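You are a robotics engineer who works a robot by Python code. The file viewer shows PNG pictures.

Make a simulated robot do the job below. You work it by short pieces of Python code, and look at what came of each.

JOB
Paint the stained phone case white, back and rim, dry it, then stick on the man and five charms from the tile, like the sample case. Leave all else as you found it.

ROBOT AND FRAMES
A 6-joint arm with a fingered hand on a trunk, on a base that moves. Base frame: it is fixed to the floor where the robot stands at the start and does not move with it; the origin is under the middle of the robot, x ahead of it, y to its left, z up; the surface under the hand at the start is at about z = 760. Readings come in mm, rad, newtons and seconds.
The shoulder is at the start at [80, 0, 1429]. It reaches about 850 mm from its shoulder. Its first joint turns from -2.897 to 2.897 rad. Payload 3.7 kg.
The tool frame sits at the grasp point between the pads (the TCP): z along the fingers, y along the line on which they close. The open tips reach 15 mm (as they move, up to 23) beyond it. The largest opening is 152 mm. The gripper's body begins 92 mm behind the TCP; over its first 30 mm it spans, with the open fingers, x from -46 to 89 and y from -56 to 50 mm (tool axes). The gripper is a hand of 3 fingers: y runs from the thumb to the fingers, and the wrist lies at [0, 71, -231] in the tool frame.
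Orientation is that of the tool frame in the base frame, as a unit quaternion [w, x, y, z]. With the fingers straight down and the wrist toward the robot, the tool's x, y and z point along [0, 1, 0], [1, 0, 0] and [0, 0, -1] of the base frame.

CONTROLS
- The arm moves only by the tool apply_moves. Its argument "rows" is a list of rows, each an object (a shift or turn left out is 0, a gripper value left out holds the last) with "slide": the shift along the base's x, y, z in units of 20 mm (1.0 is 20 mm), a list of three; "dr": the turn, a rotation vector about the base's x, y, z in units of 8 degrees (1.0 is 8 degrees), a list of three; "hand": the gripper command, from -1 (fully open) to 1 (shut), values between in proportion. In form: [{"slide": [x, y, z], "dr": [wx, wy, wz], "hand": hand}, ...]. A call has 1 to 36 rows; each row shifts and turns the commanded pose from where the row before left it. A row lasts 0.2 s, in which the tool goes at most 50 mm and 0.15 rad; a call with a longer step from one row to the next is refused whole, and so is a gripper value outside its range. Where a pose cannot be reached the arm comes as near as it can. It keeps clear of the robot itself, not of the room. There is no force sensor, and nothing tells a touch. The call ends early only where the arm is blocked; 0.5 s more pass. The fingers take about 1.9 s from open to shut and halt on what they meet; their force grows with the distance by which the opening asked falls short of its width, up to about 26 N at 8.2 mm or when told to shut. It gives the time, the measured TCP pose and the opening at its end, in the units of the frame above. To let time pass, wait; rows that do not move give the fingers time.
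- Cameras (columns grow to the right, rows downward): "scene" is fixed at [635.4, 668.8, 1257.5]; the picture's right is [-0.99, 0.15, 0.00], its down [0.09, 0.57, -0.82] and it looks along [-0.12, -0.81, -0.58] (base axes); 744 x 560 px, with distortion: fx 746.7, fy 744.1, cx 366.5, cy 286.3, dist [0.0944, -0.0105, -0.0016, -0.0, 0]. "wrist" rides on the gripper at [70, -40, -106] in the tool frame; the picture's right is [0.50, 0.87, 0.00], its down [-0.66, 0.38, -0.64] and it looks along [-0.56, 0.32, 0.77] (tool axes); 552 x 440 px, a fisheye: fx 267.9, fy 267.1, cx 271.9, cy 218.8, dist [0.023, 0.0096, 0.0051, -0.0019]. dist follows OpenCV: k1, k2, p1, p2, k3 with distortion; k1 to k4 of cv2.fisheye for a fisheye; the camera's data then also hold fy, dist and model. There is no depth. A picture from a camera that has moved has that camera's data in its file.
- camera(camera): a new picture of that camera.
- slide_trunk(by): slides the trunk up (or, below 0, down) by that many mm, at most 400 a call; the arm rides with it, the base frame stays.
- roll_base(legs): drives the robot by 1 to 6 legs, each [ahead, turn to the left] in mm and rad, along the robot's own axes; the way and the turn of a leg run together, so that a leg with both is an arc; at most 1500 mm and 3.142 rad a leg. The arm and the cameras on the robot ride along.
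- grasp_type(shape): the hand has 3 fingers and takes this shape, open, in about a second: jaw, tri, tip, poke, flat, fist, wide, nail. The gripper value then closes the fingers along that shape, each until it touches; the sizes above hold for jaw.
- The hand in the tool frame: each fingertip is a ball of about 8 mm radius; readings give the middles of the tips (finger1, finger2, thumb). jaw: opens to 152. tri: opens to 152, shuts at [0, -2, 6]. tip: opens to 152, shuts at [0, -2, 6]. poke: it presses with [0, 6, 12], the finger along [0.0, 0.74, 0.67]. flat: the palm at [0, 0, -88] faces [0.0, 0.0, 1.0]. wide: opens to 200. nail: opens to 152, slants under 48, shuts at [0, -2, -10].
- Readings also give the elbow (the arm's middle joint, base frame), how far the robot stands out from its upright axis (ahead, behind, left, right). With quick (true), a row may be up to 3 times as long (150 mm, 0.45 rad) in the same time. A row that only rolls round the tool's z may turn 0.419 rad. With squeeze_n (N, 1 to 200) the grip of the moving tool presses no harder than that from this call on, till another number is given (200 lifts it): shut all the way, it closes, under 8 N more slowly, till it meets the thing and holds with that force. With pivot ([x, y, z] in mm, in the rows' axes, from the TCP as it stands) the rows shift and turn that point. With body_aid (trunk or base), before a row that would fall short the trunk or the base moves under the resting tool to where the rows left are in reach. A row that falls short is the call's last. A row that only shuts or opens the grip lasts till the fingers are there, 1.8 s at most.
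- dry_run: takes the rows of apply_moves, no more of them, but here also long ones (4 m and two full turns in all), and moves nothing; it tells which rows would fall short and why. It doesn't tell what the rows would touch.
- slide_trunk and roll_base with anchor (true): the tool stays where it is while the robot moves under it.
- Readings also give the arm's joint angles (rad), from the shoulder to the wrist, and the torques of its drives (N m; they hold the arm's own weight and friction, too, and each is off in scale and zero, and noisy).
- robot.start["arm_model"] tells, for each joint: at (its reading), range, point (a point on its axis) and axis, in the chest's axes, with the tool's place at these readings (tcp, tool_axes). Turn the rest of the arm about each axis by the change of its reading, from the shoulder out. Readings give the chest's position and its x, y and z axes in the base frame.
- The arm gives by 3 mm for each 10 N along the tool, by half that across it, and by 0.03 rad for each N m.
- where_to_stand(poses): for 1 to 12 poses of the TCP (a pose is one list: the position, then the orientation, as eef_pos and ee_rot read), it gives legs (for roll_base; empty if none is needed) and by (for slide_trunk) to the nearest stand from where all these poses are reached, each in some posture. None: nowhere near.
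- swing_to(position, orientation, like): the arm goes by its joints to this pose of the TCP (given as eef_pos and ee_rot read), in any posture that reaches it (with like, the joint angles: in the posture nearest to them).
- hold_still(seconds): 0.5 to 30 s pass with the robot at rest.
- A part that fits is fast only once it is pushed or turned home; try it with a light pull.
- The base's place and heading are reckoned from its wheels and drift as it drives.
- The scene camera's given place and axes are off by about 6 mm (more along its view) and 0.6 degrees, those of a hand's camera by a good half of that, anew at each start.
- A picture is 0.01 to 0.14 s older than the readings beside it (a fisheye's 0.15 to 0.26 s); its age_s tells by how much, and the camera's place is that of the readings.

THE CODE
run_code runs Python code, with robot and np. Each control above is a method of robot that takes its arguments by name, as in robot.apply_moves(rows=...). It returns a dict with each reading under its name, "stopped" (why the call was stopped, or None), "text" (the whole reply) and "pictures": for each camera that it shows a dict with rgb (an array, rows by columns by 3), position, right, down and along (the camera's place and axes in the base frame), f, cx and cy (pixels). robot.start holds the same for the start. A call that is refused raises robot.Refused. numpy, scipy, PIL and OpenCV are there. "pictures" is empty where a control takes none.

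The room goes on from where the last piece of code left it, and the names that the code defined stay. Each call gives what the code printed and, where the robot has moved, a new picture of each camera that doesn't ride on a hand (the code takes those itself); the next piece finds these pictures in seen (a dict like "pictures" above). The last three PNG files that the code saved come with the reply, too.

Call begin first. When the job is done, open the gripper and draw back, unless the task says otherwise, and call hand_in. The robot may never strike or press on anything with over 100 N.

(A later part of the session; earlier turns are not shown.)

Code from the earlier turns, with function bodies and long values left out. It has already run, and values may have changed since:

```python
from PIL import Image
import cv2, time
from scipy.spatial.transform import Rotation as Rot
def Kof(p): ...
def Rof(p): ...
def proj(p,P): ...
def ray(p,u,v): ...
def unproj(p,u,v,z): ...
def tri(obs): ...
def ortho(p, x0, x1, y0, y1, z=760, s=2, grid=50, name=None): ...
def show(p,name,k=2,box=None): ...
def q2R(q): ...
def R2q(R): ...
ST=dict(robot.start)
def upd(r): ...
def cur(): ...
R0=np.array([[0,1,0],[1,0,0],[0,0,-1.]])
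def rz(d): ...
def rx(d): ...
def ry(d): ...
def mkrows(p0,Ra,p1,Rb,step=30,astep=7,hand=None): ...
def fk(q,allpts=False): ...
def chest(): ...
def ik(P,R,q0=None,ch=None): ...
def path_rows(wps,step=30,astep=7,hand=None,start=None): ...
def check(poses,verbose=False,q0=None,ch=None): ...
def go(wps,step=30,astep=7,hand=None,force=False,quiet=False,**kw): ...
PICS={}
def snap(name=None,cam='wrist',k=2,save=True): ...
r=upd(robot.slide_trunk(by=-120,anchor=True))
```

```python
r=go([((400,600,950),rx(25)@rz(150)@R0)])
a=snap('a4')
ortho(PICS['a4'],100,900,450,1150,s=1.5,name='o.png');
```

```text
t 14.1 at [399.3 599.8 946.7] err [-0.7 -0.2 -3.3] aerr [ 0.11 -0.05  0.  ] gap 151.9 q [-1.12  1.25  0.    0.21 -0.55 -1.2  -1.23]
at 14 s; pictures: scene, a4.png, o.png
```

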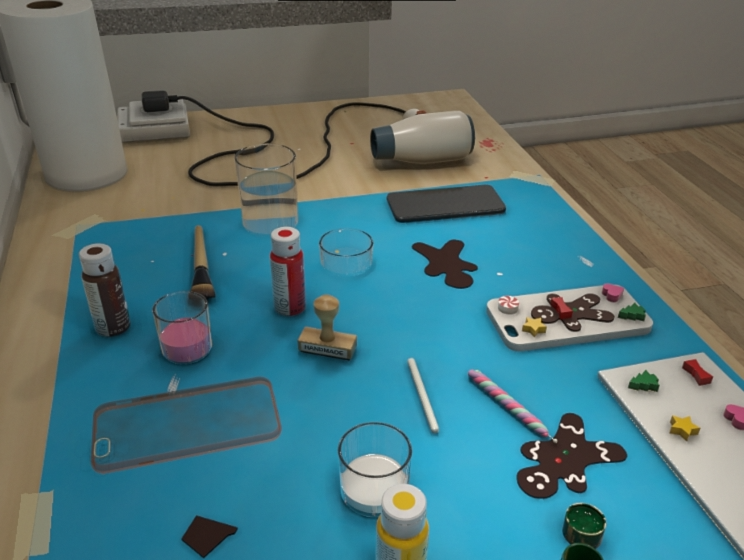

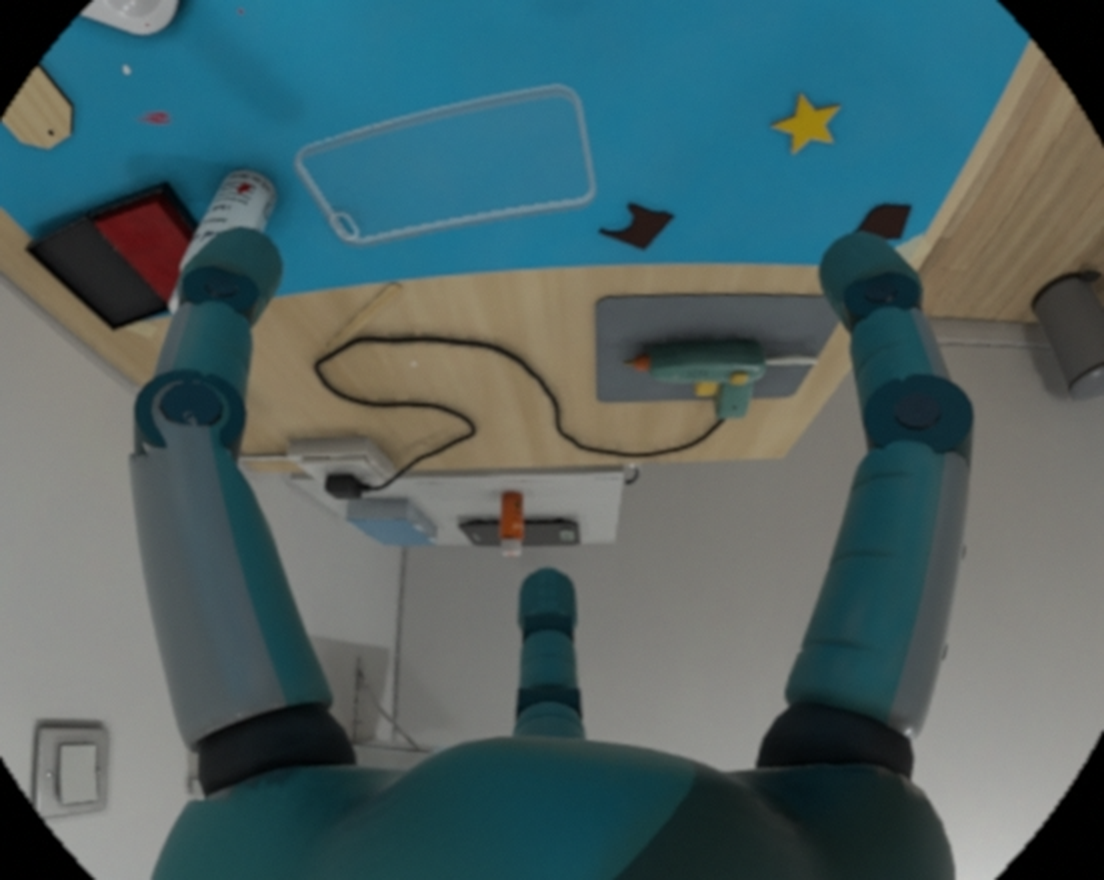

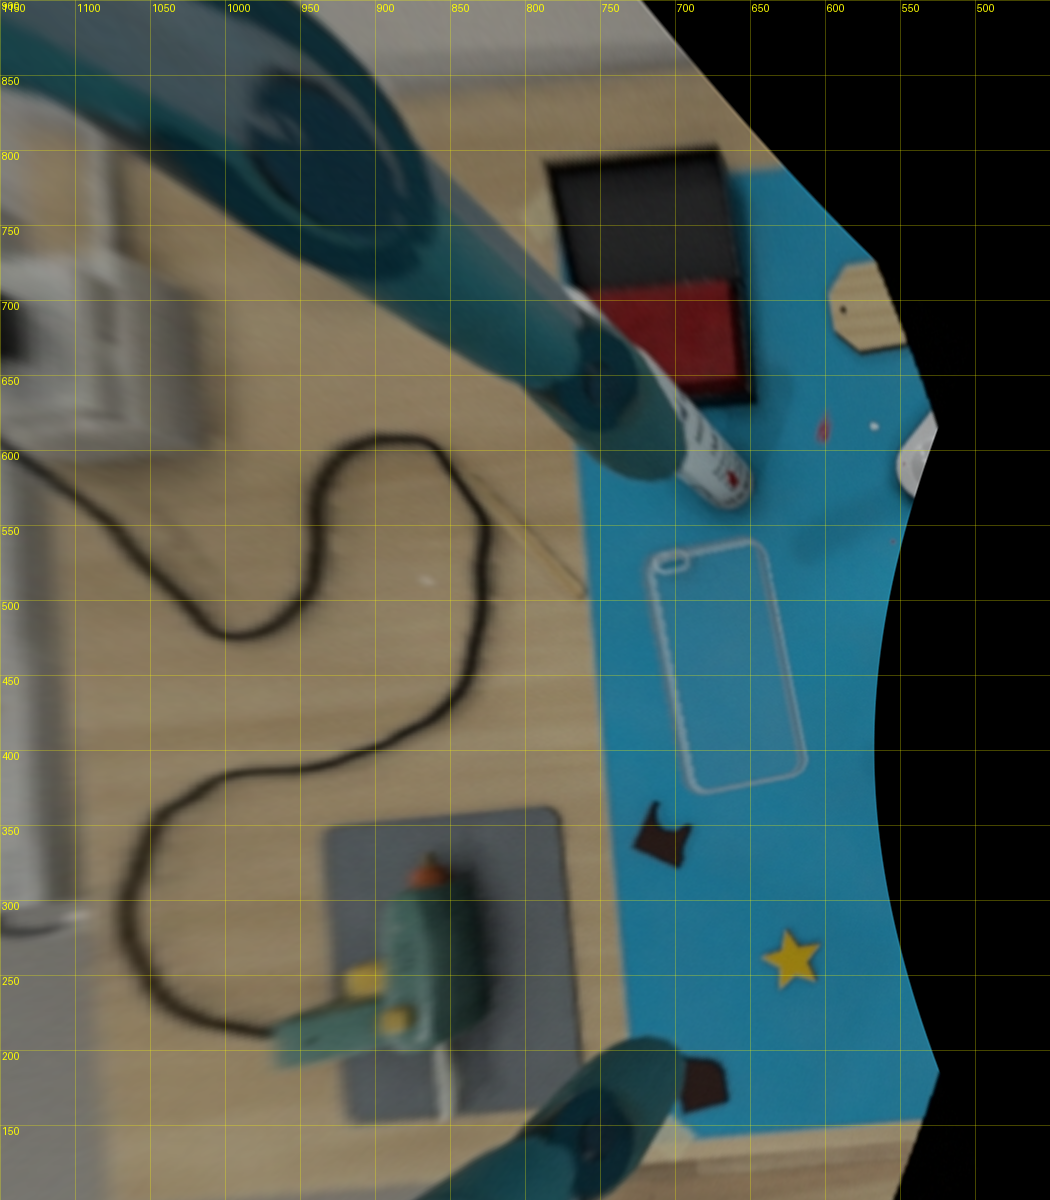

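```python
CAMP=np.array([70,-40,-106.])
p_,R_=PICS['a1']['tcp']
CAMR=R_.T@Rof(PICS['a1']); print(CAMR, R_.T@(PICS['a1']['position']-p_))
def persp(p,target,fov=30,n=800,up=(0,0,1),name=None):
    a=np.asarray(target,float)-p['position'];a/=np.linalg.norm(a)
    r=np.cross(a,up);r/=np.linalg.norm(r);d=np.cross(a,r)
    t=np.tan(np.radians(fov/2))*np.linspace(-1,1,n)
    P=p['position']+100*(a+t[None,:,None]*r+t[:,None,None]*d)
    uv=proj(p,P).astype(np.float32)
    im=cv2.remap(p['rgb'],uv[...,0],uv[...,1],cv2.INTER_CUBIC)
    if name: Image.fromarray(im).save(name)
    return im
for P,R in [((470,560,900),rx(15)@rz(115)@R0),((470,540,900),rx(20)@rz(115)@R0),((470,540,900),ry(-10)@rx(20)@rz(120)@R0)]:
    print(P,ik(P,R))
r=go([((470,540,920),ry(-10)@rx(20)@rz(120)@R0)])
a=snap('a5')
persp(a,(580,665,810),40,name='o.png');
```

```text
[[ 0.5  -0.66 -0.56]
 [ 0.87  0.38  0.32]
 [ 0.   -0.64  0.77]] [  70.69  -40.63 -106.47]
(470, 560, 900) (array([-1.  ,  1.2 ,  0.  ,  0.24, -0.44, -1.42, -0.88]), np.float64(54.8408326839244))
(470, 540, 900) (array([-0.96,  1.19,  0.  ,  0.24, -0.4 , -1.4 , -0.91]), np.float64(33.175173261838125))
(470, 540, 900) (array([-1.02,  1.17,  0.  ,  0.24, -0.58, -1.35, -0.87]), np.float64(17.67638766775107))
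[413.44 587.84 941.36] [-1.1   1.24  0.    0.24 -0.56 -1.25 -1.16] 2.4
[427.58 575.88 936.02] [-1.08  1.23  0.    0.24 -0.57 -1.29 -1.09] 4.4
[441.72 563.92 930.68] [-1.07  1.22  0.    0.24 -0.58 -1.33 -1.02] 6.9
[455.86 551.96 925.34] [-1.04  1.21  0.    0.24 -0.58 -1.36 -0.96] 10.1
[470. 540. 920.] [-1.02  1.2   0.    0.24 -0.58 -1.39 -0.89] 13.8
Traceback (most recent call last):
  File "code9", line 16, in <module>
    r=go([((470,540,920),ry(-10)@rx(20)@rz(120)@R0)])
  File "code4", line 24, in go
    check(poses,True); raise Exception('unreachable %.1f'%e)
                       ^^^^^^^^^^^^^^^^^^^^^^^^^^^^^^^^^^^^^
Exception: unreachable 13.8
at 14 s; pictures: none, as the robot has not moved
```

```python
r=go([((430,540,930),ry(-10)@rx(25)@rz(125)@R0)])
r=go([((460,530,900),ry(-20)@rx(30)@rz(130)@R0)])
a=snap('a5')
persp(a,(580,665,810),50,name='o.png');
```

```text
[406.98 584.85 942.53] [-1.11  1.32  0.    0.03 -0.58 -1.16 -1.09] 1.8
[414.65 569.9  938.35] [-1.1   1.32  0.    0.03 -0.59 -1.21 -1.01] 6.3
[422.33 554.95 934.18] [-1.09  1.31  0.    0.03 -0.59 -1.26 -0.94] 10.3
[430. 540. 930.] [-1.07  1.3   0.    0.03 -0.59 -1.31 -0.86] 13.7
Traceback (most recent call last):
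  File "code10", line 2, in <module>
    r=go([((430,540,930),ry(-10)@rx(25)@rz(125)@R0)])
  File "code4", line 24, in go
    check(poses,True); raise Exception('unreachable %.1f'%e)
                       ^^^^^^^^^^^^^^^^^^^^^^^^^^^^^^^^^^^^^
Exception: unreachable 13.7
at 14 s; pictures: none, as the robot has not moved
```

```python
def lookpose(campos,target,roll,pix_ang=20):
    # target appears pix_ang degrees above the picture's centre
    a=np.asarray(target,float)-campos;a/=np.linalg.norm(a)
    ref=np.array([np.cos(np.radians(roll)),np.sin(np.radians(roll)),0])
    d=ref-a*(ref@a);d/=np.linalg.norm(d);r=np.cross(d,a)
    Rc=np.stack([r,d,a],1)@Rot.from_euler('x',-pix_ang,degrees=True).as_matrix()
    R=Rc@CAMR.T
    u,s,vt=np.linalg.svd(R);R=u@vt
    return np.asarray(campos,float)-R@CAMP,R
for cp in [(450,520,1000),(430,540,1000),(470,500,1020)]:
  for roll in [30,60,90,120,150]:
    P,R=lookpose(np.array(cp,float),(580,665,810),roll)
    q,e=ik(P,R);print(cp,roll,P,R[:,2],q,round(e,1))
```

```text
(450, 520, 1000) 30 [539.98 595.   936.64] [ 0.2   0.44 -0.88] [-0.93  1.23  0.    0.24 -0.26 -1.34 -0.46] 71.8
(450, 520, 1000) 60 [520.11 614.89 938.22] [ 0.37  0.26 -0.89] [-1.07  1.2   0.    0.24 -0.8  -1.24 -0.73] 72.2
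(450, 520, 1000) 90 [499.11 621.14 928.63] [ 0.55  0.21 -0.81] [-1.16  1.12  0.    0.24 -1.25 -1.09 -0.9 ] 59.0
(450, 520, 1000) 120 [486.41 618.09 917.61] [ 0.66  0.24 -0.71] [-1.2   1.04  0.    0.24 -1.59 -0.96 -0.97] 43.7
(450, 520, 1000) 150 [479.16 610.99 907.23] [ 0.72  0.3  -0.62] [-1.2   0.96  0.    0.24 -1.92 -0.85 -0.98] 28.5
(430, 540, 1000) 30 [526.71 607.97 938.66] [ 0.29  0.35 -0.89] [-0.99  1.23  0.    0.24 -0.38 -1.37 -0.39] 77.7
(430, 540, 1000) 60 [507.13 627.94 936.34] [ 0.46  0.17 -0.87] [-1.12  1.18  0.    0.24 -0.91 -1.27 -0.69] 84.9
(430, 540, 1000) 90 [489.02 633.38 925.62] [ 0.61  0.13 -0.78] [-1.2   1.11  0.    0.24 -1.31 -1.14 -0.88] 76.4
(430, 540, 1000) 120 [477.66 630.61 914.83] [ 0.71  0.15 -0.69] [-1.23  1.04  0.    0.24 -1.61 -1.01 -0.99] 63.3
(430, 540, 1000) 150 [470.44 623.46 904.42] [ 0.78  0.21 -0.59] [-1.23  0.97  0.    0.24 -1.9  -0.89 -1.04] 47.5
(470, 500, 1020) 30 [550.13 579.91 949.79] [ 0.08  0.47 -0.88] [-0.87  1.26  0.    0.24 -0.17 -1.38 -0.56] 71.6
(470, 500, 1020) 60 [531.58 598.24 954.47] [ 0.24  0.31 -0.92] [-1.01  1.24  0.    0.24 -0.66 -1.26 -0.83] 63.9
(470, 500, 1020) 90 [508.2  605.02 947.56] [ 0.45  0.26 -0.86] [-1.12  1.17  0.    0.24 -1.12 -1.08 -1.01] 41.7
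(470, 500, 1020) 120 [493.12 601.39 936.81] [ 0.58  0.29 -0.76] [-1.17  1.08  0.    0.24 -1.49 -0.93 -1.07] 19.0
(470, 500, 1020) 150 [485.03 593.53 926.4 ] [ 0.65  0.36 -0.67] [-1.17  0.96  0.    0.31 -1.81 -0.78 -1.09] 0.0
at 14 s; pictures: none, as the robot has not moved
```

```python
P,R=lookpose(np.array((470,490,1020),float),(580,665,810),150)
r=go([((400,570,950),rx(25)@rz(165)@R0),(P,R)],force=True)
a=snap('a5')
persp(a,(580,665,810),50,name='o.png');
```

```text
t 17.0 at [483.2 585.8 931. ] err [-0.62 -0.22  2.24] aerr [-0.12  0.16 -0.14] gap 151.9 q [-1.16  0.82  0.    0.6  -1.68 -0.74 -1.27]
at 17 s; pictures: scene, a5.png, o.png
```

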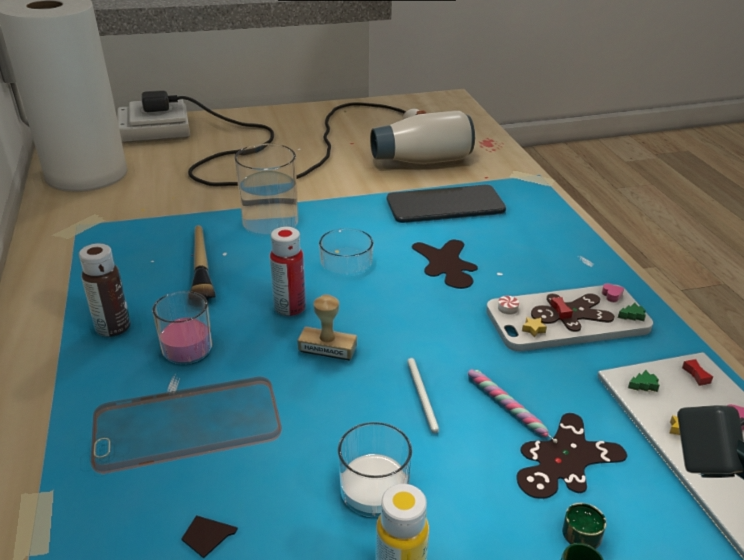

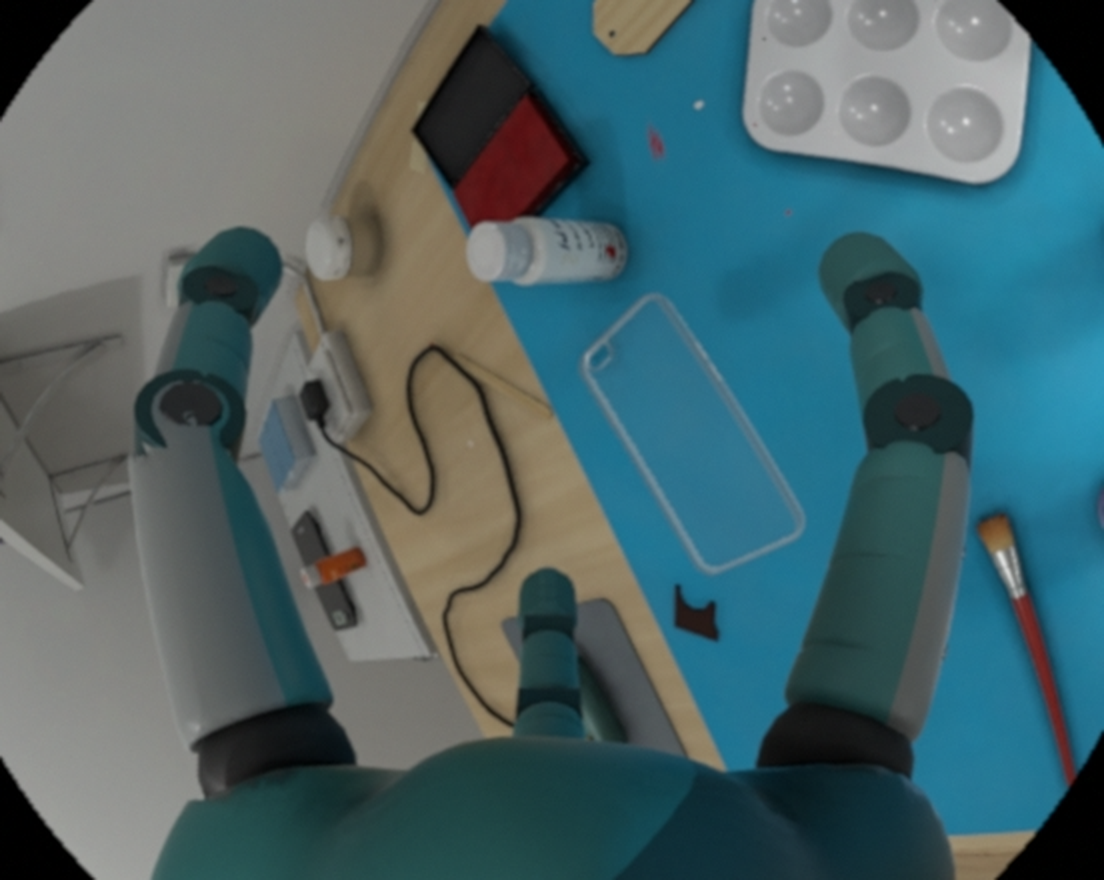

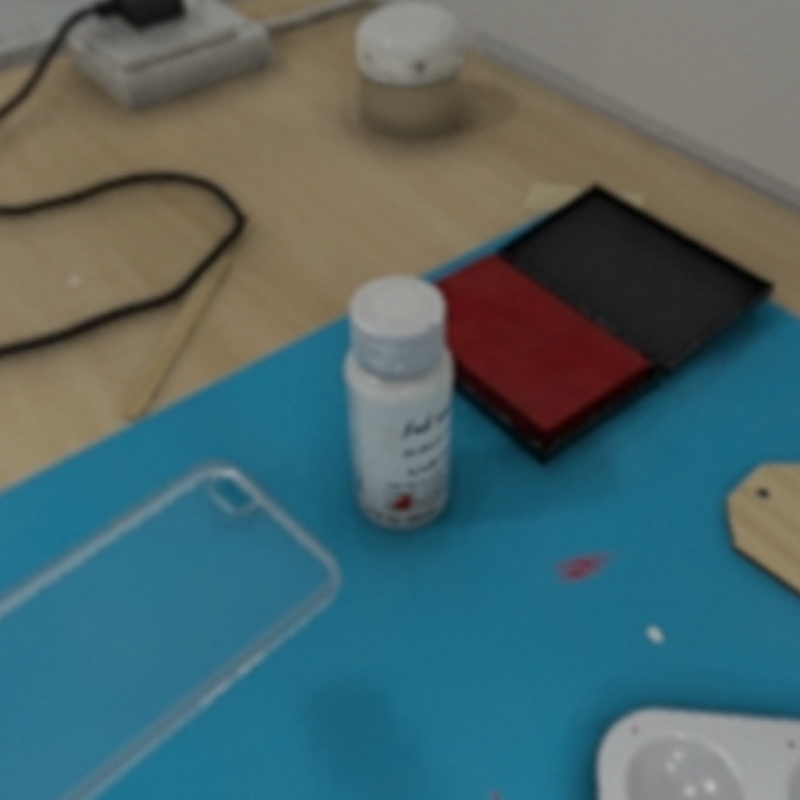

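```python
r=go([((400,520,960),rx(15)@rz(165)@R0),((300,330,940),rz(150)@R0),((250,300,860),rz(150)@R0)])
print(ST['elbow'])
a=snap('t1')
ortho(a,150,400,100,450,z=770,s=3.5,name='o.png');
```

```text
[473.96 578.49 934.22] [-1.17  0.79  0.    0.75 -1.42 -0.8  -1.49] 0.0
[464.71 571.18 937.44] [-1.17  0.79  0.    0.85 -1.23 -0.88 -1.63] 0.0
[455.47 563.87 940.67] [-1.17  0.79  0.    0.92 -1.09 -0.98 -1.72] 0.0
[446.22 556.56 943.89] [-1.17  0.8   0.    0.97 -0.97 -1.08 -1.78] 0.0
[436.98 549.24 947.11] [-1.16  0.81  0.    1.01 -0.87 -1.19 -1.82] 0.0
[427.73 541.93 950.33] [-1.14  0.83  0.    1.04 -0.79 -1.29 -1.83] 0.0
[418.49 534.62 953.56] [-1.13  0.85  0.    1.06 -0.71 -1.39 -1.84] 0.0
[409.24 527.31 956.78] [-1.11  0.86  0.    1.08 -0.63 -1.48 -1.83] 0.0
[400. 520. 960.] [-1.09  0.88  0.    1.09 -0.56 -1.57 -1.82] 0.0
[387.5  496.25 957.5 ] [-1.09  0.81  0.    1.22 -0.59 -1.67 -1.84] 0.0
[375.  472.5 955. ] [-1.1   0.75  0.    1.34 -0.62 -1.77 -1.87] 0.0
[362.5  448.75 952.5 ] [-1.11  0.7   0.    1.44 -0.66 -1.85 -1.89] 0.0
[350. 425. 950.] [-1.12  0.65  0.    1.54 -0.7  -1.93 -1.92] 0.0
[337.5  401.25 947.5 ] [-1.13  0.6   0.    1.63 -0.74 -2.   -1.95] 0.0
[325.  377.5 945. ] [-1.14  0.53  0.    1.72 -0.78 -2.01 -1.97] 12.3
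[312.5  353.75 942.5 ] [-1.15  0.45  0.    1.81 -0.82 -2.01 -1.99] 25.7
[300. 330. 940.] [-1.17  0.37  0.    1.9  -0.86 -2.01 -2.01] 37.9
[287.5 322.5 920. ] [-1.18  0.32  0.    1.92 -0.84 -2.01 -1.96] 34.0
[275. 315. 900.] [-1.2   0.26  0.    1.92 -0.82 -2.01 -1.91] 29.6
[262.5 307.5 880. ] [-1.22  0.22  0.    1.92 -0.81 -2.01 -1.85] 24.8
[250. 300. 860.] [-1.25  0.18  0.    1.91 -0.79 -2.01 -1.79] 19.8
Traceback (most recent call last):
  File "code13", line 2, in <module>
    r=go([((400,520,960),rx(15)@rz(165)@R0),((300,330,940),rz(150)@R0),((250,300,860),rz(150)@R0)])
  File "code4", line 24, in go
    check(poses,True); raise Exception('unreachable %.1f'%e)
                       ^^^^^^^^^^^^^^^^^^^^^^^^^^^^^^^^^^^^^
Exception: unreachable 37.9
at 17 s; pictures: none, as the robot has not moved
```

```python
r=go([((400,500,960),rx(10)@rz(165)@R0),((380,400,960),rz(165)@R0)])
r=upd(robot.slide_trunk(by=130,anchor=True)); print(ST['chest position'])
r=go([((300,330,930),rz(160)@R0),((250,320,850),rz(150)@R0)])
print(ST['elbow'])
a=snap('t1')
ortho(a,150,400,100,450,z=770,s=3.5,name='o.png');
```

```text
t 20.1 at [383.3 399.2 960. ] err [ 3.3 -0.8  0. ] aerr [-0.02 -0.16 -0.11] gap 151.9 q [-1.06  0.69  0.    1.49 -0.72 -1.88 -2.15]
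[0.2, -1.1, 1437.6]
t 24.5 at [249.1 320.2 852. ] err [-0.9  0.2  2. ] aerr [-0.2  -0.11  0.16] gap 151.9 q [-1.28  0.23  0.    1.36 -0.69 -1.73 -1.41]
[111.9, 107.1, 1112.2]
at 25 s; pictures: scene, t1.png, o.png
```

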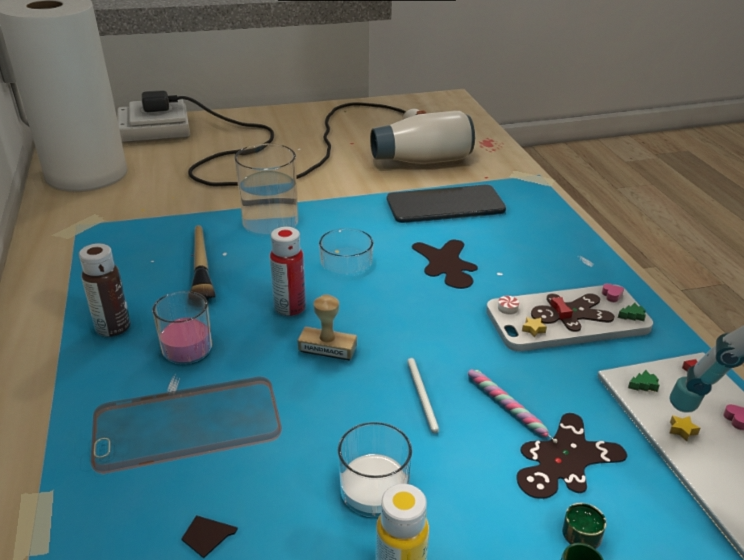

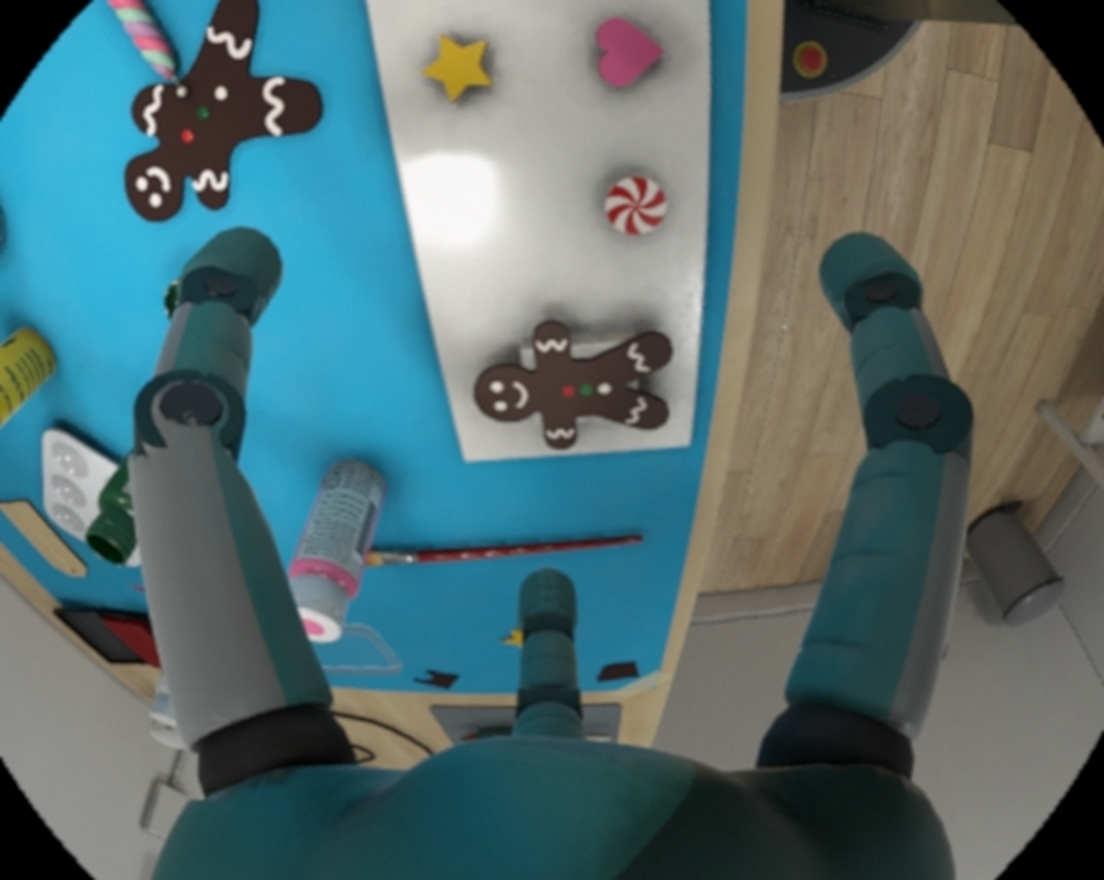

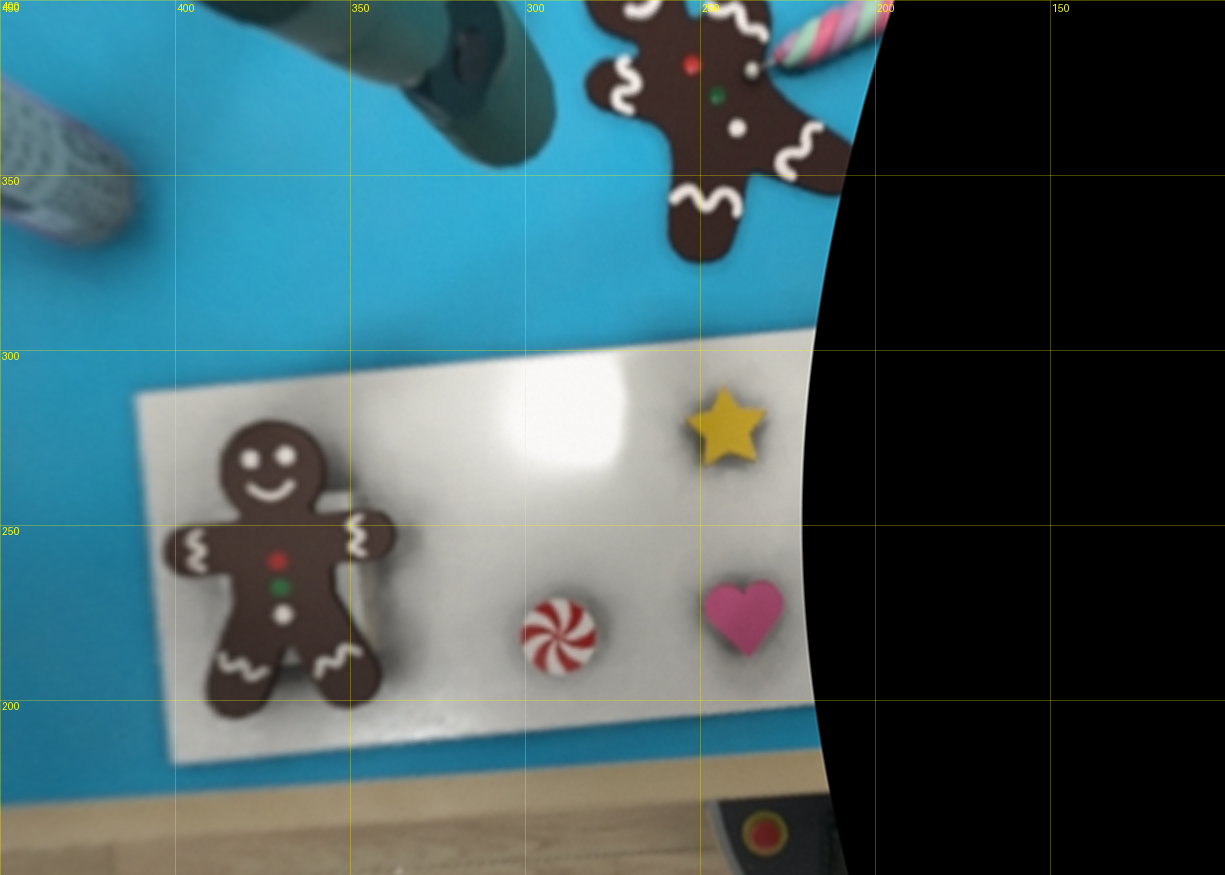

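```python
r=go([((250,400,880),rz(150)@R0)]); a=snap('t0',save=False)
r=go([((255,230,850),rz(150)@R0)]); a=snap('t2',save=False)
r=go([((270,150,850),rz(150)@R0)]); a=snap('t3')
r=go([((320,70,840),rz(150)@R0)]); a=snap('t4')
ortho(a,220,420,-20,130,z=772,s=6,grid=10,name='o.png');
```

```text
t 25.6 at [251.4 402.7 878.2] err [ 1.4  2.7 -1.8] aerr [0.18 0.37 0.26] gap 151.9 q [-1.32  0.48  0.    1.06 -0.67 -1.72 -1.35]
t 27.3 at [253.2 228.8 851.5] err [-1.8 -1.2  1.5] aerr [ 0.27 -0.24 -0.25] gap 151.9 q [-1.17 -0.04  0.    1.69 -0.7  -1.71 -1.52]
t 28.2 at [270.9 148.  847.9] err [ 0.9 -2.  -2.1] aerr [-0.26 -0.02 -0.16] gap 151.9 q [-0.96 -0.21  0.    1.85 -0.69 -1.57 -1.68]
t 29.6 at [319.   69.7 841.5] err [-1.  -0.3  1.5] aerr [-0.2  -0.11  0.41] gap 151.9 q [-0.54 -0.27  0.    1.87 -0.63 -1.27 -2.  ]
at 30 s; pictures: scene, t3.png, t4.png, o.png
```

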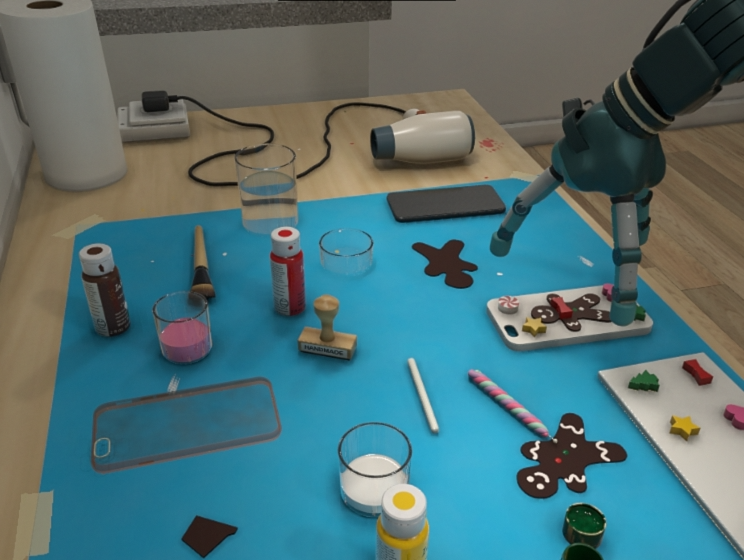

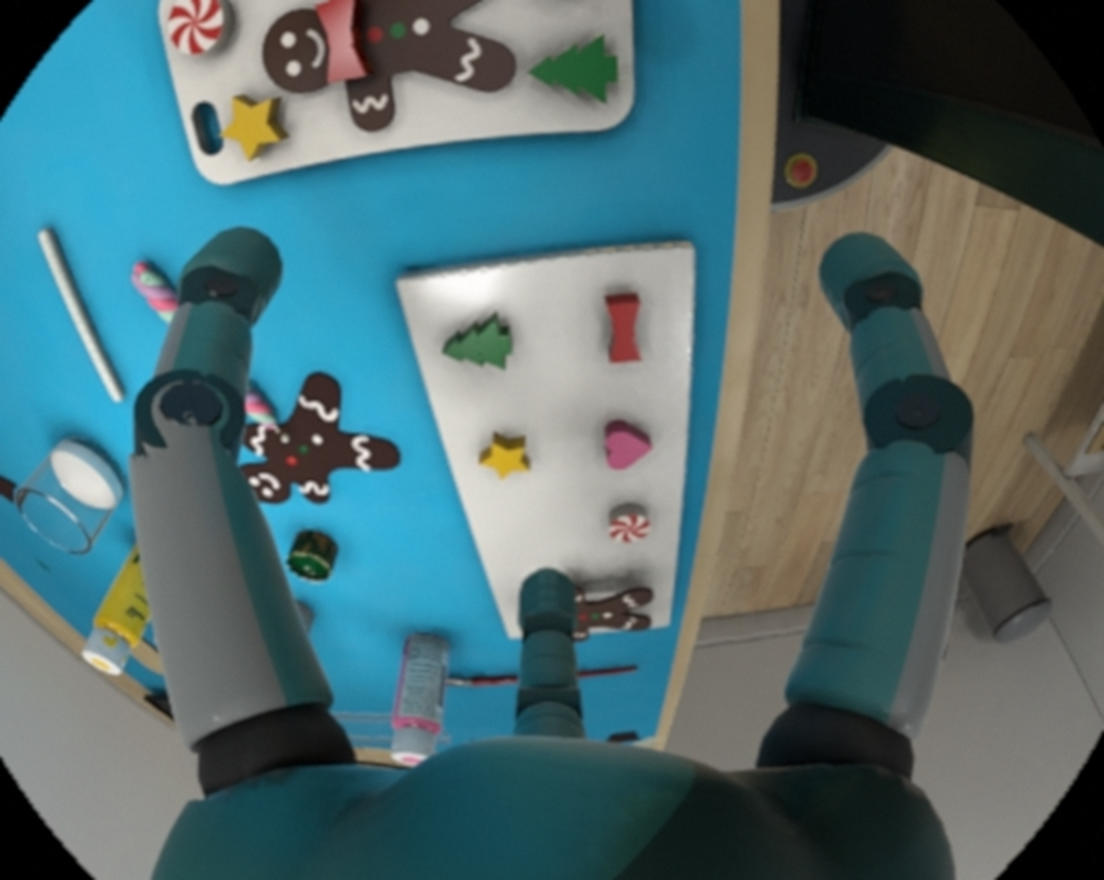

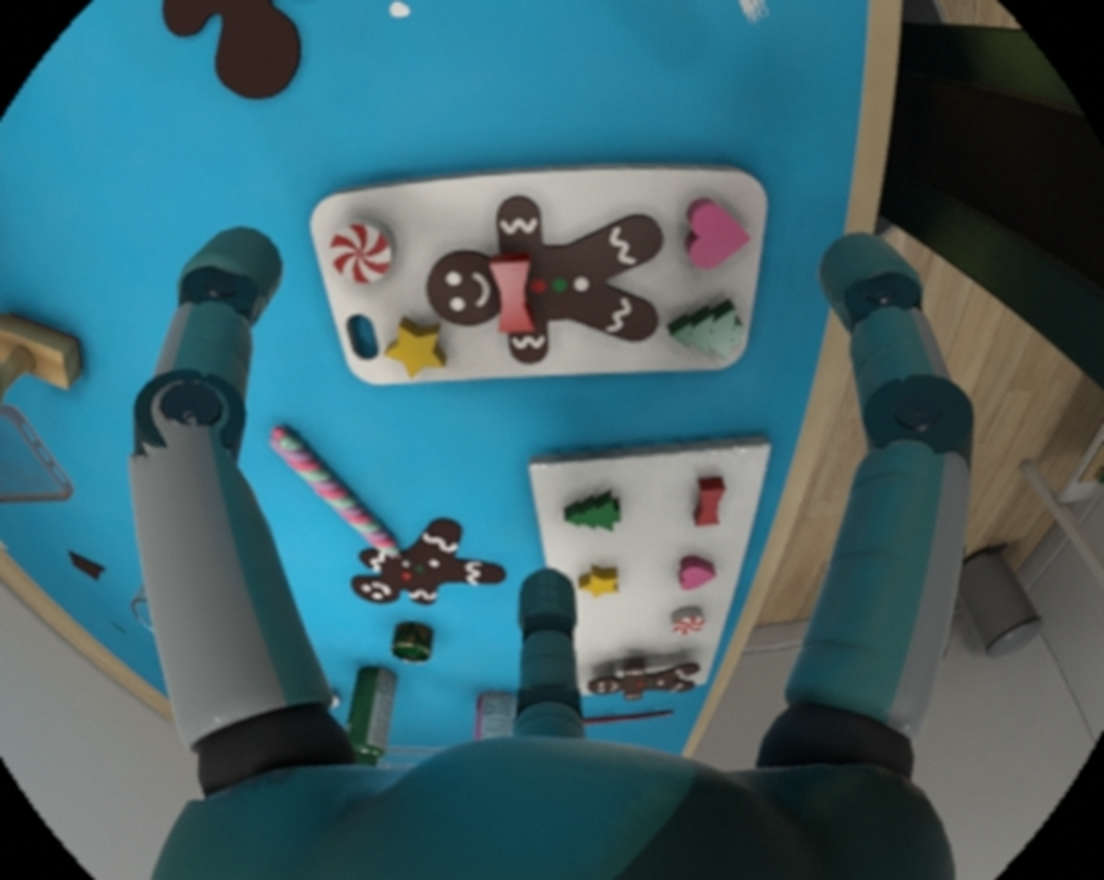

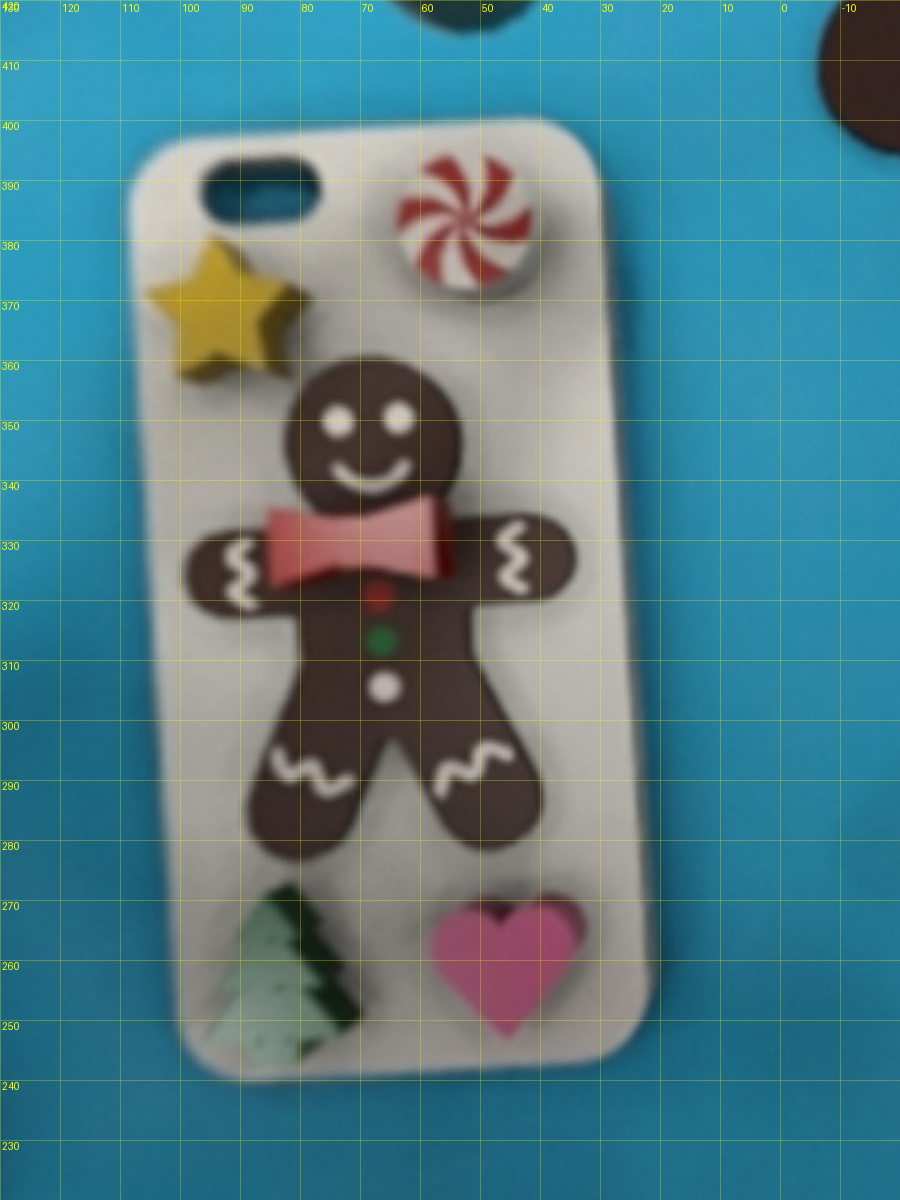

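```python
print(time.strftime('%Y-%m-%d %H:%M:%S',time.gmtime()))
def still(t=0.5): return upd(robot.hold_still(seconds=t))
def shot(name,save=False):
    still(0.5); return snap(name,save=save)
a=shot('c0'); print(cur()[0],PICS['t4']['tcp'][0])
# does a call start from the commanded or from the measured pose?
r=upd(robot.apply_moves(rows=[{'slide':[0,0,0]}])); print(ST['eef_pos'])
r=upd(robot.apply_moves(rows=[{'slide':[0,0,0]}])); print(ST['eef_pos'])
go([((320,130,840),rz(150)@R0)]); shot('c1')
go([((340,100,850),rz(120)@R0)]); shot('c2')
go([((380,70,850),rz(80)@R0)]); shot('c3')
go([((380,40,860),ry(-10)@rz(40)@R0)]); shot('c4',True)
```

```text
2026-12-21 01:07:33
[319.2  70.  841.4] [319.   69.7 841.5]
[319.3, 70.1, 841.5]
[319.3, 70.0, 841.5]
t 31.8 at [320.6 131.9 838.5] err [ 0.6  1.9 -1.5] aerr [ 0.26  0.02 -0.25] gap 151.9 q [-0.74 -0.16  0.    1.76 -0.67 -1.41 -1.82]
t 33.6 at [339.6  98.4 851.4] err [-0.4 -1.6  1.4] aerr [0.11 0.03 0.13] gap 151.9 q [-0.62 -0.07  0.    1.73 -0.7  -1.7  -1.55]
t 35.8 at [380.1  70.  849.9] err [ 0.1 -0.  -0.1] aerr [-0.12 -0.1  -0.44] gap 151.9 q [-0.42  0.13  0.    1.49 -0.62 -1.98 -1.11]
[380.42  65.   851.58] [-0.4   0.12  0.    1.5  -0.58 -2.01 -1.02] 1.7
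[380.33  60.   853.27] [-0.36  0.1   0.    1.53 -0.54 -2.01 -0.93] 8.1
[380.25  55.   854.95] [-0.33  0.08  0.    1.55 -0.5  -2.01 -0.83] 13.8
[380.17  50.   856.63] [-0.3   0.06  0.    1.58 -0.46 -2.01 -0.74] 18.5
[380.08  45.   858.32] [-0.27  0.04  0.    1.61 -0.41 -2.01 -0.63] 22.4
[380.  40. 860.] [-0.25  0.02  0.    1.64 -0.36 -2.01 -0.53] 25.3
Traceback (most recent call last):
  File "code16", line 13, in <module>
    go([((380,40,860),ry(-10)@rz(40)@R0)]); shot('c4',True)
    ~~^^^^^^^^^^^^^^^^^^^^^^^^^^^^^^^^^^^^
  File "code4", line 24, in go
    check(poses,True); raise Exception('unreachable %.1f'%e)
                       ^^^^^^^^^^^^^^^^^^^^^^^^^^^^^^^^^^^^^
Exception: unreachable 25.3
at 36 s; pictures: scene
```

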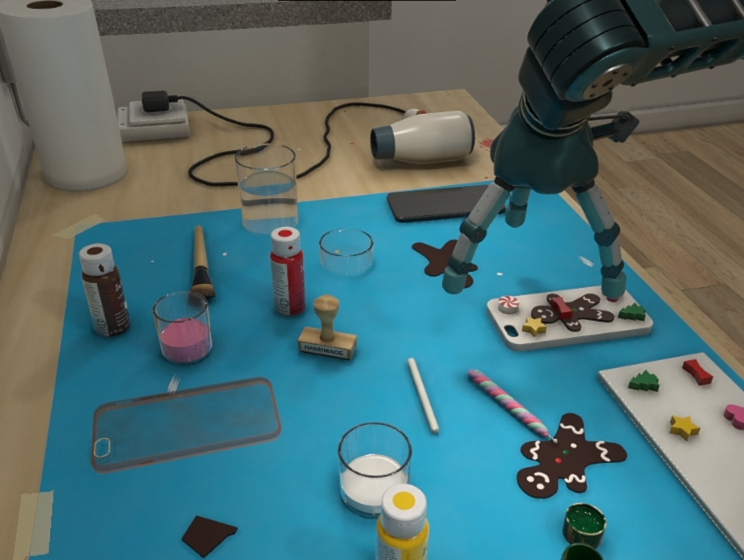

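```python
CMD=[*cur()]
def resync():
    CMD[0],CMD[1]=cur()
def send(rows,**kw):
    for i in range(0,len(rows),36):
        ch=rows[i:i+36]
        r=upd(robot.apply_moves(rows=ch,**kw))
        for w in ch:
            CMD[0]=CMD[0]+np.array(w.get('slide',[0,0,0]))*20
            CMD[1]=Rot.from_rotvec(np.array(w.get('dr',[0,0,0]),float)*8,degrees=True).as_matrix()@CMD[1]
        if r['stopped']:
            print(r['text']); resync(); return r
    return r
def go(wps,step=30,astep=7,hand=None,force=False,quiet=False,fix=0,nocheck=False,**kw):
    rows,poses=path_rows(wps,step,astep,hand,start=(CMD[0],CMD[1]))
    if not nocheck:
        e,q=check(poses)
        if e>3 and not force:
            check(poses,True); raise Exception('unreachable %.1f'%e)
    r=send(rows,**kw)
    Pt,Rt=poses[-1]
    for k in range(fix):
        if r['stopped']: break
        p,R=cur();d=Pt-p;rv=Rot.from_matrix(Rt@R.T).as_rotvec(degrees=True)
        if np.linalg.norm(d)<0.5 and np.linalg.norm(rv)<0.35: break
        if np.linalg.norm(d)>8: print('large error, no fix'); break
        c0,c1=CMD[0].copy(),CMD[1].copy()
        r=send([{'slide':(d/20).tolist(),'dr':(rv/8).tolist()}])
        CMD[0],CMD[1]=c0,c1   # the correction becomes part of the offset
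    p,R=cur()
    if not quiet: print('t',ST['t'],'at',p,'err',p-Pt,'aerr',Rot.from_matrix(R@Rt.T).as_rotvec(degrees=True),'gap',ST['finger_gap'],'q',np.array(ST['joint angles']))
    return r
go([((400,0,900),rz(110)@R0),((380,-200,920),rz(80)@R0),((380,-400,900),rz(60)@R0)])
a=shot('d1',True)
ortho(a,150,800,-750,-200,z=780,s=2,name='o.png');
```

```text
t 40.6 at [ 379.9 -398.2  900.3] err [-0.1  1.8  0.3] aerr [ 0.17  0.19 -0.02] gap 151.9 q [ 0.79  0.57  0.    0.98 -0.68 -1.4  -1.77]
at 41 s; pictures: scene, d1.png, o.png
```

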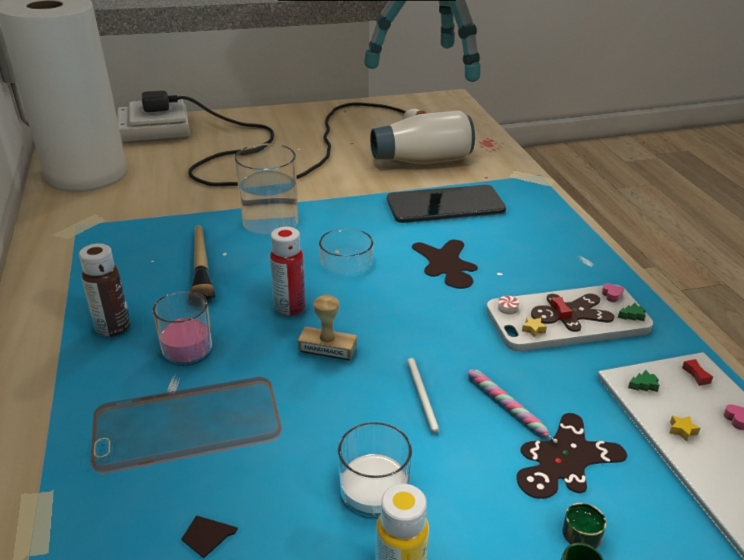

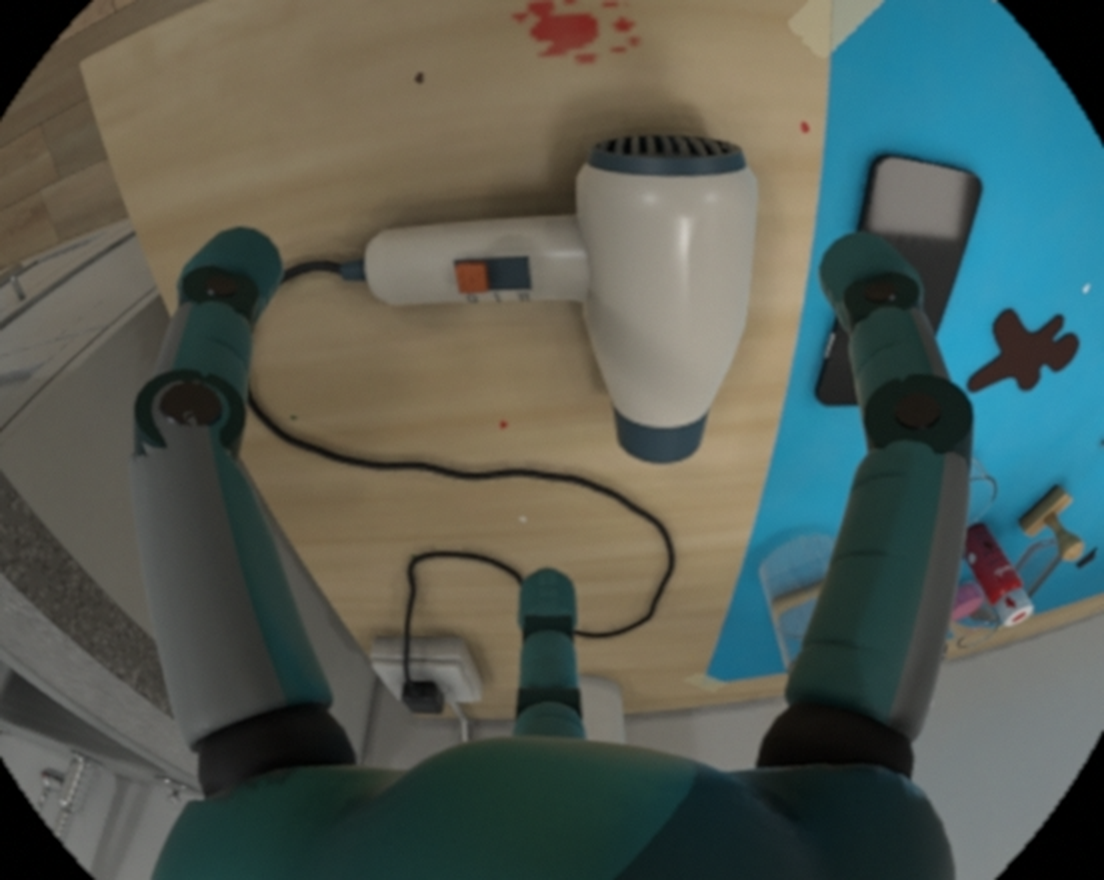

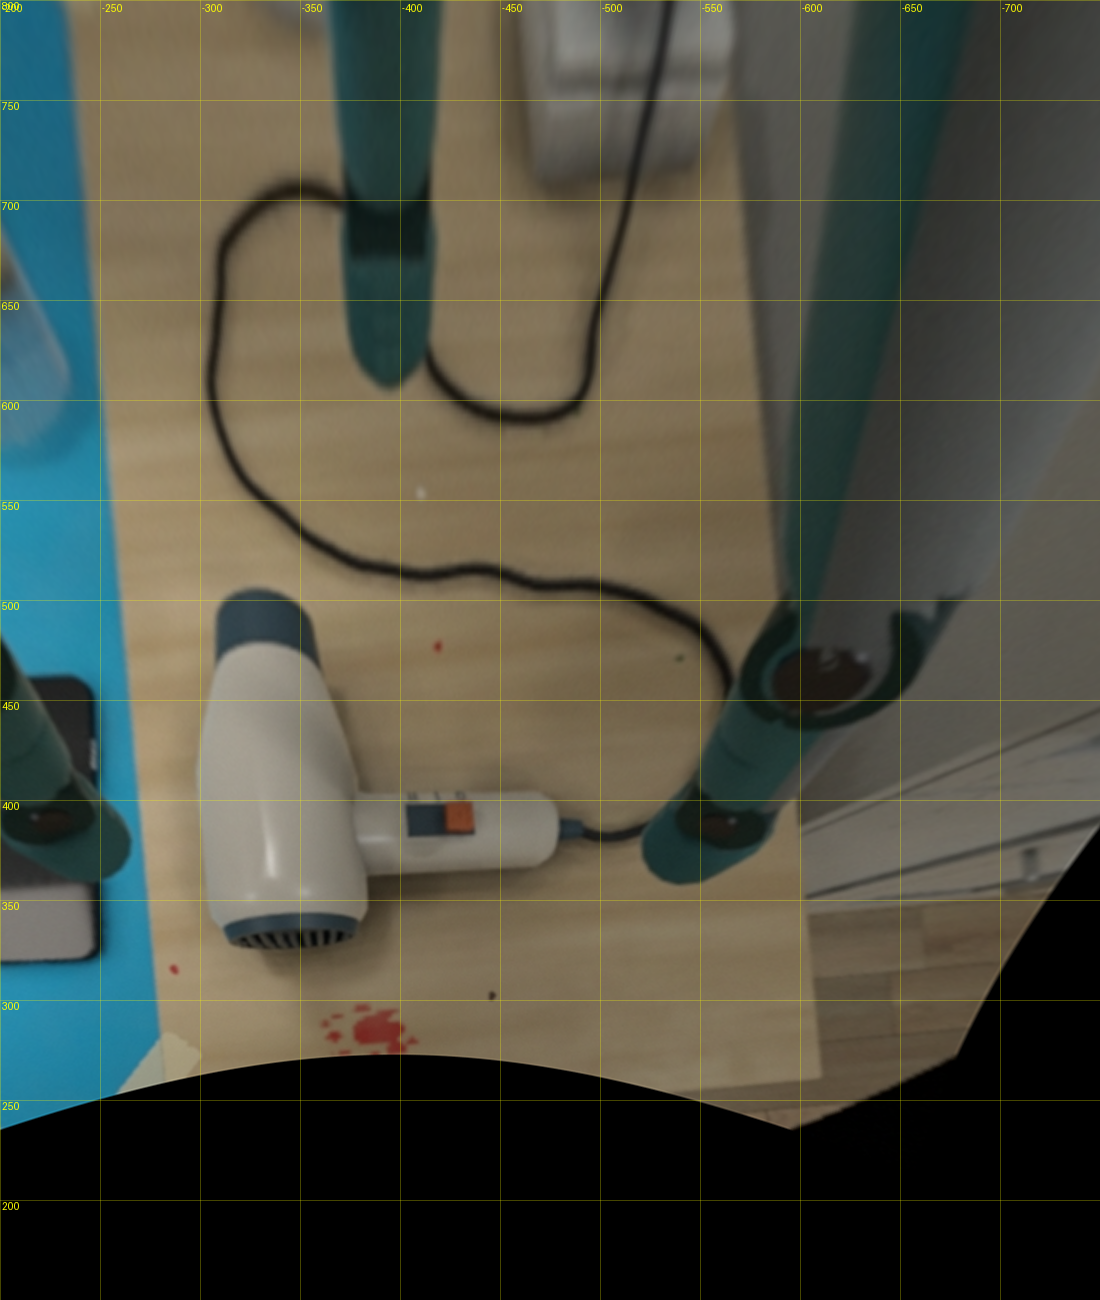

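```python
ims=[]
for n in ['a1','t4','t3','a2']:
    im=ortho(PICS[n],-200,400,-350,350,z=760,s=0.9,grid=50); ims.append(im); print(n,PICS[n]['position'])
Image.fromarray(np.vstack([np.hstack(ims[:2]),np.hstack(ims[2:])])).save('o.png')
print(robot.where_to_stand(poses=[[790,160,780]+R2q(rz(180)@R0),[660,160,780]+R2q(rz(180)@R0),[230,370,780]+R2q(rz(180)@R0)])['text'])
```

```text
a1 [ 449.6 -178.7 1066.4]
t4 [318.1  -9.7 947. ]
t3 [270.9  68.8 955.4]
a2 [ 426.7  121.3 1065.6]
legs: [[0.0, -0.321], [237.2, 0.0], [0.0, 0.321]]
by: -200.0
at 41 s; pictures: scene, o.png
```

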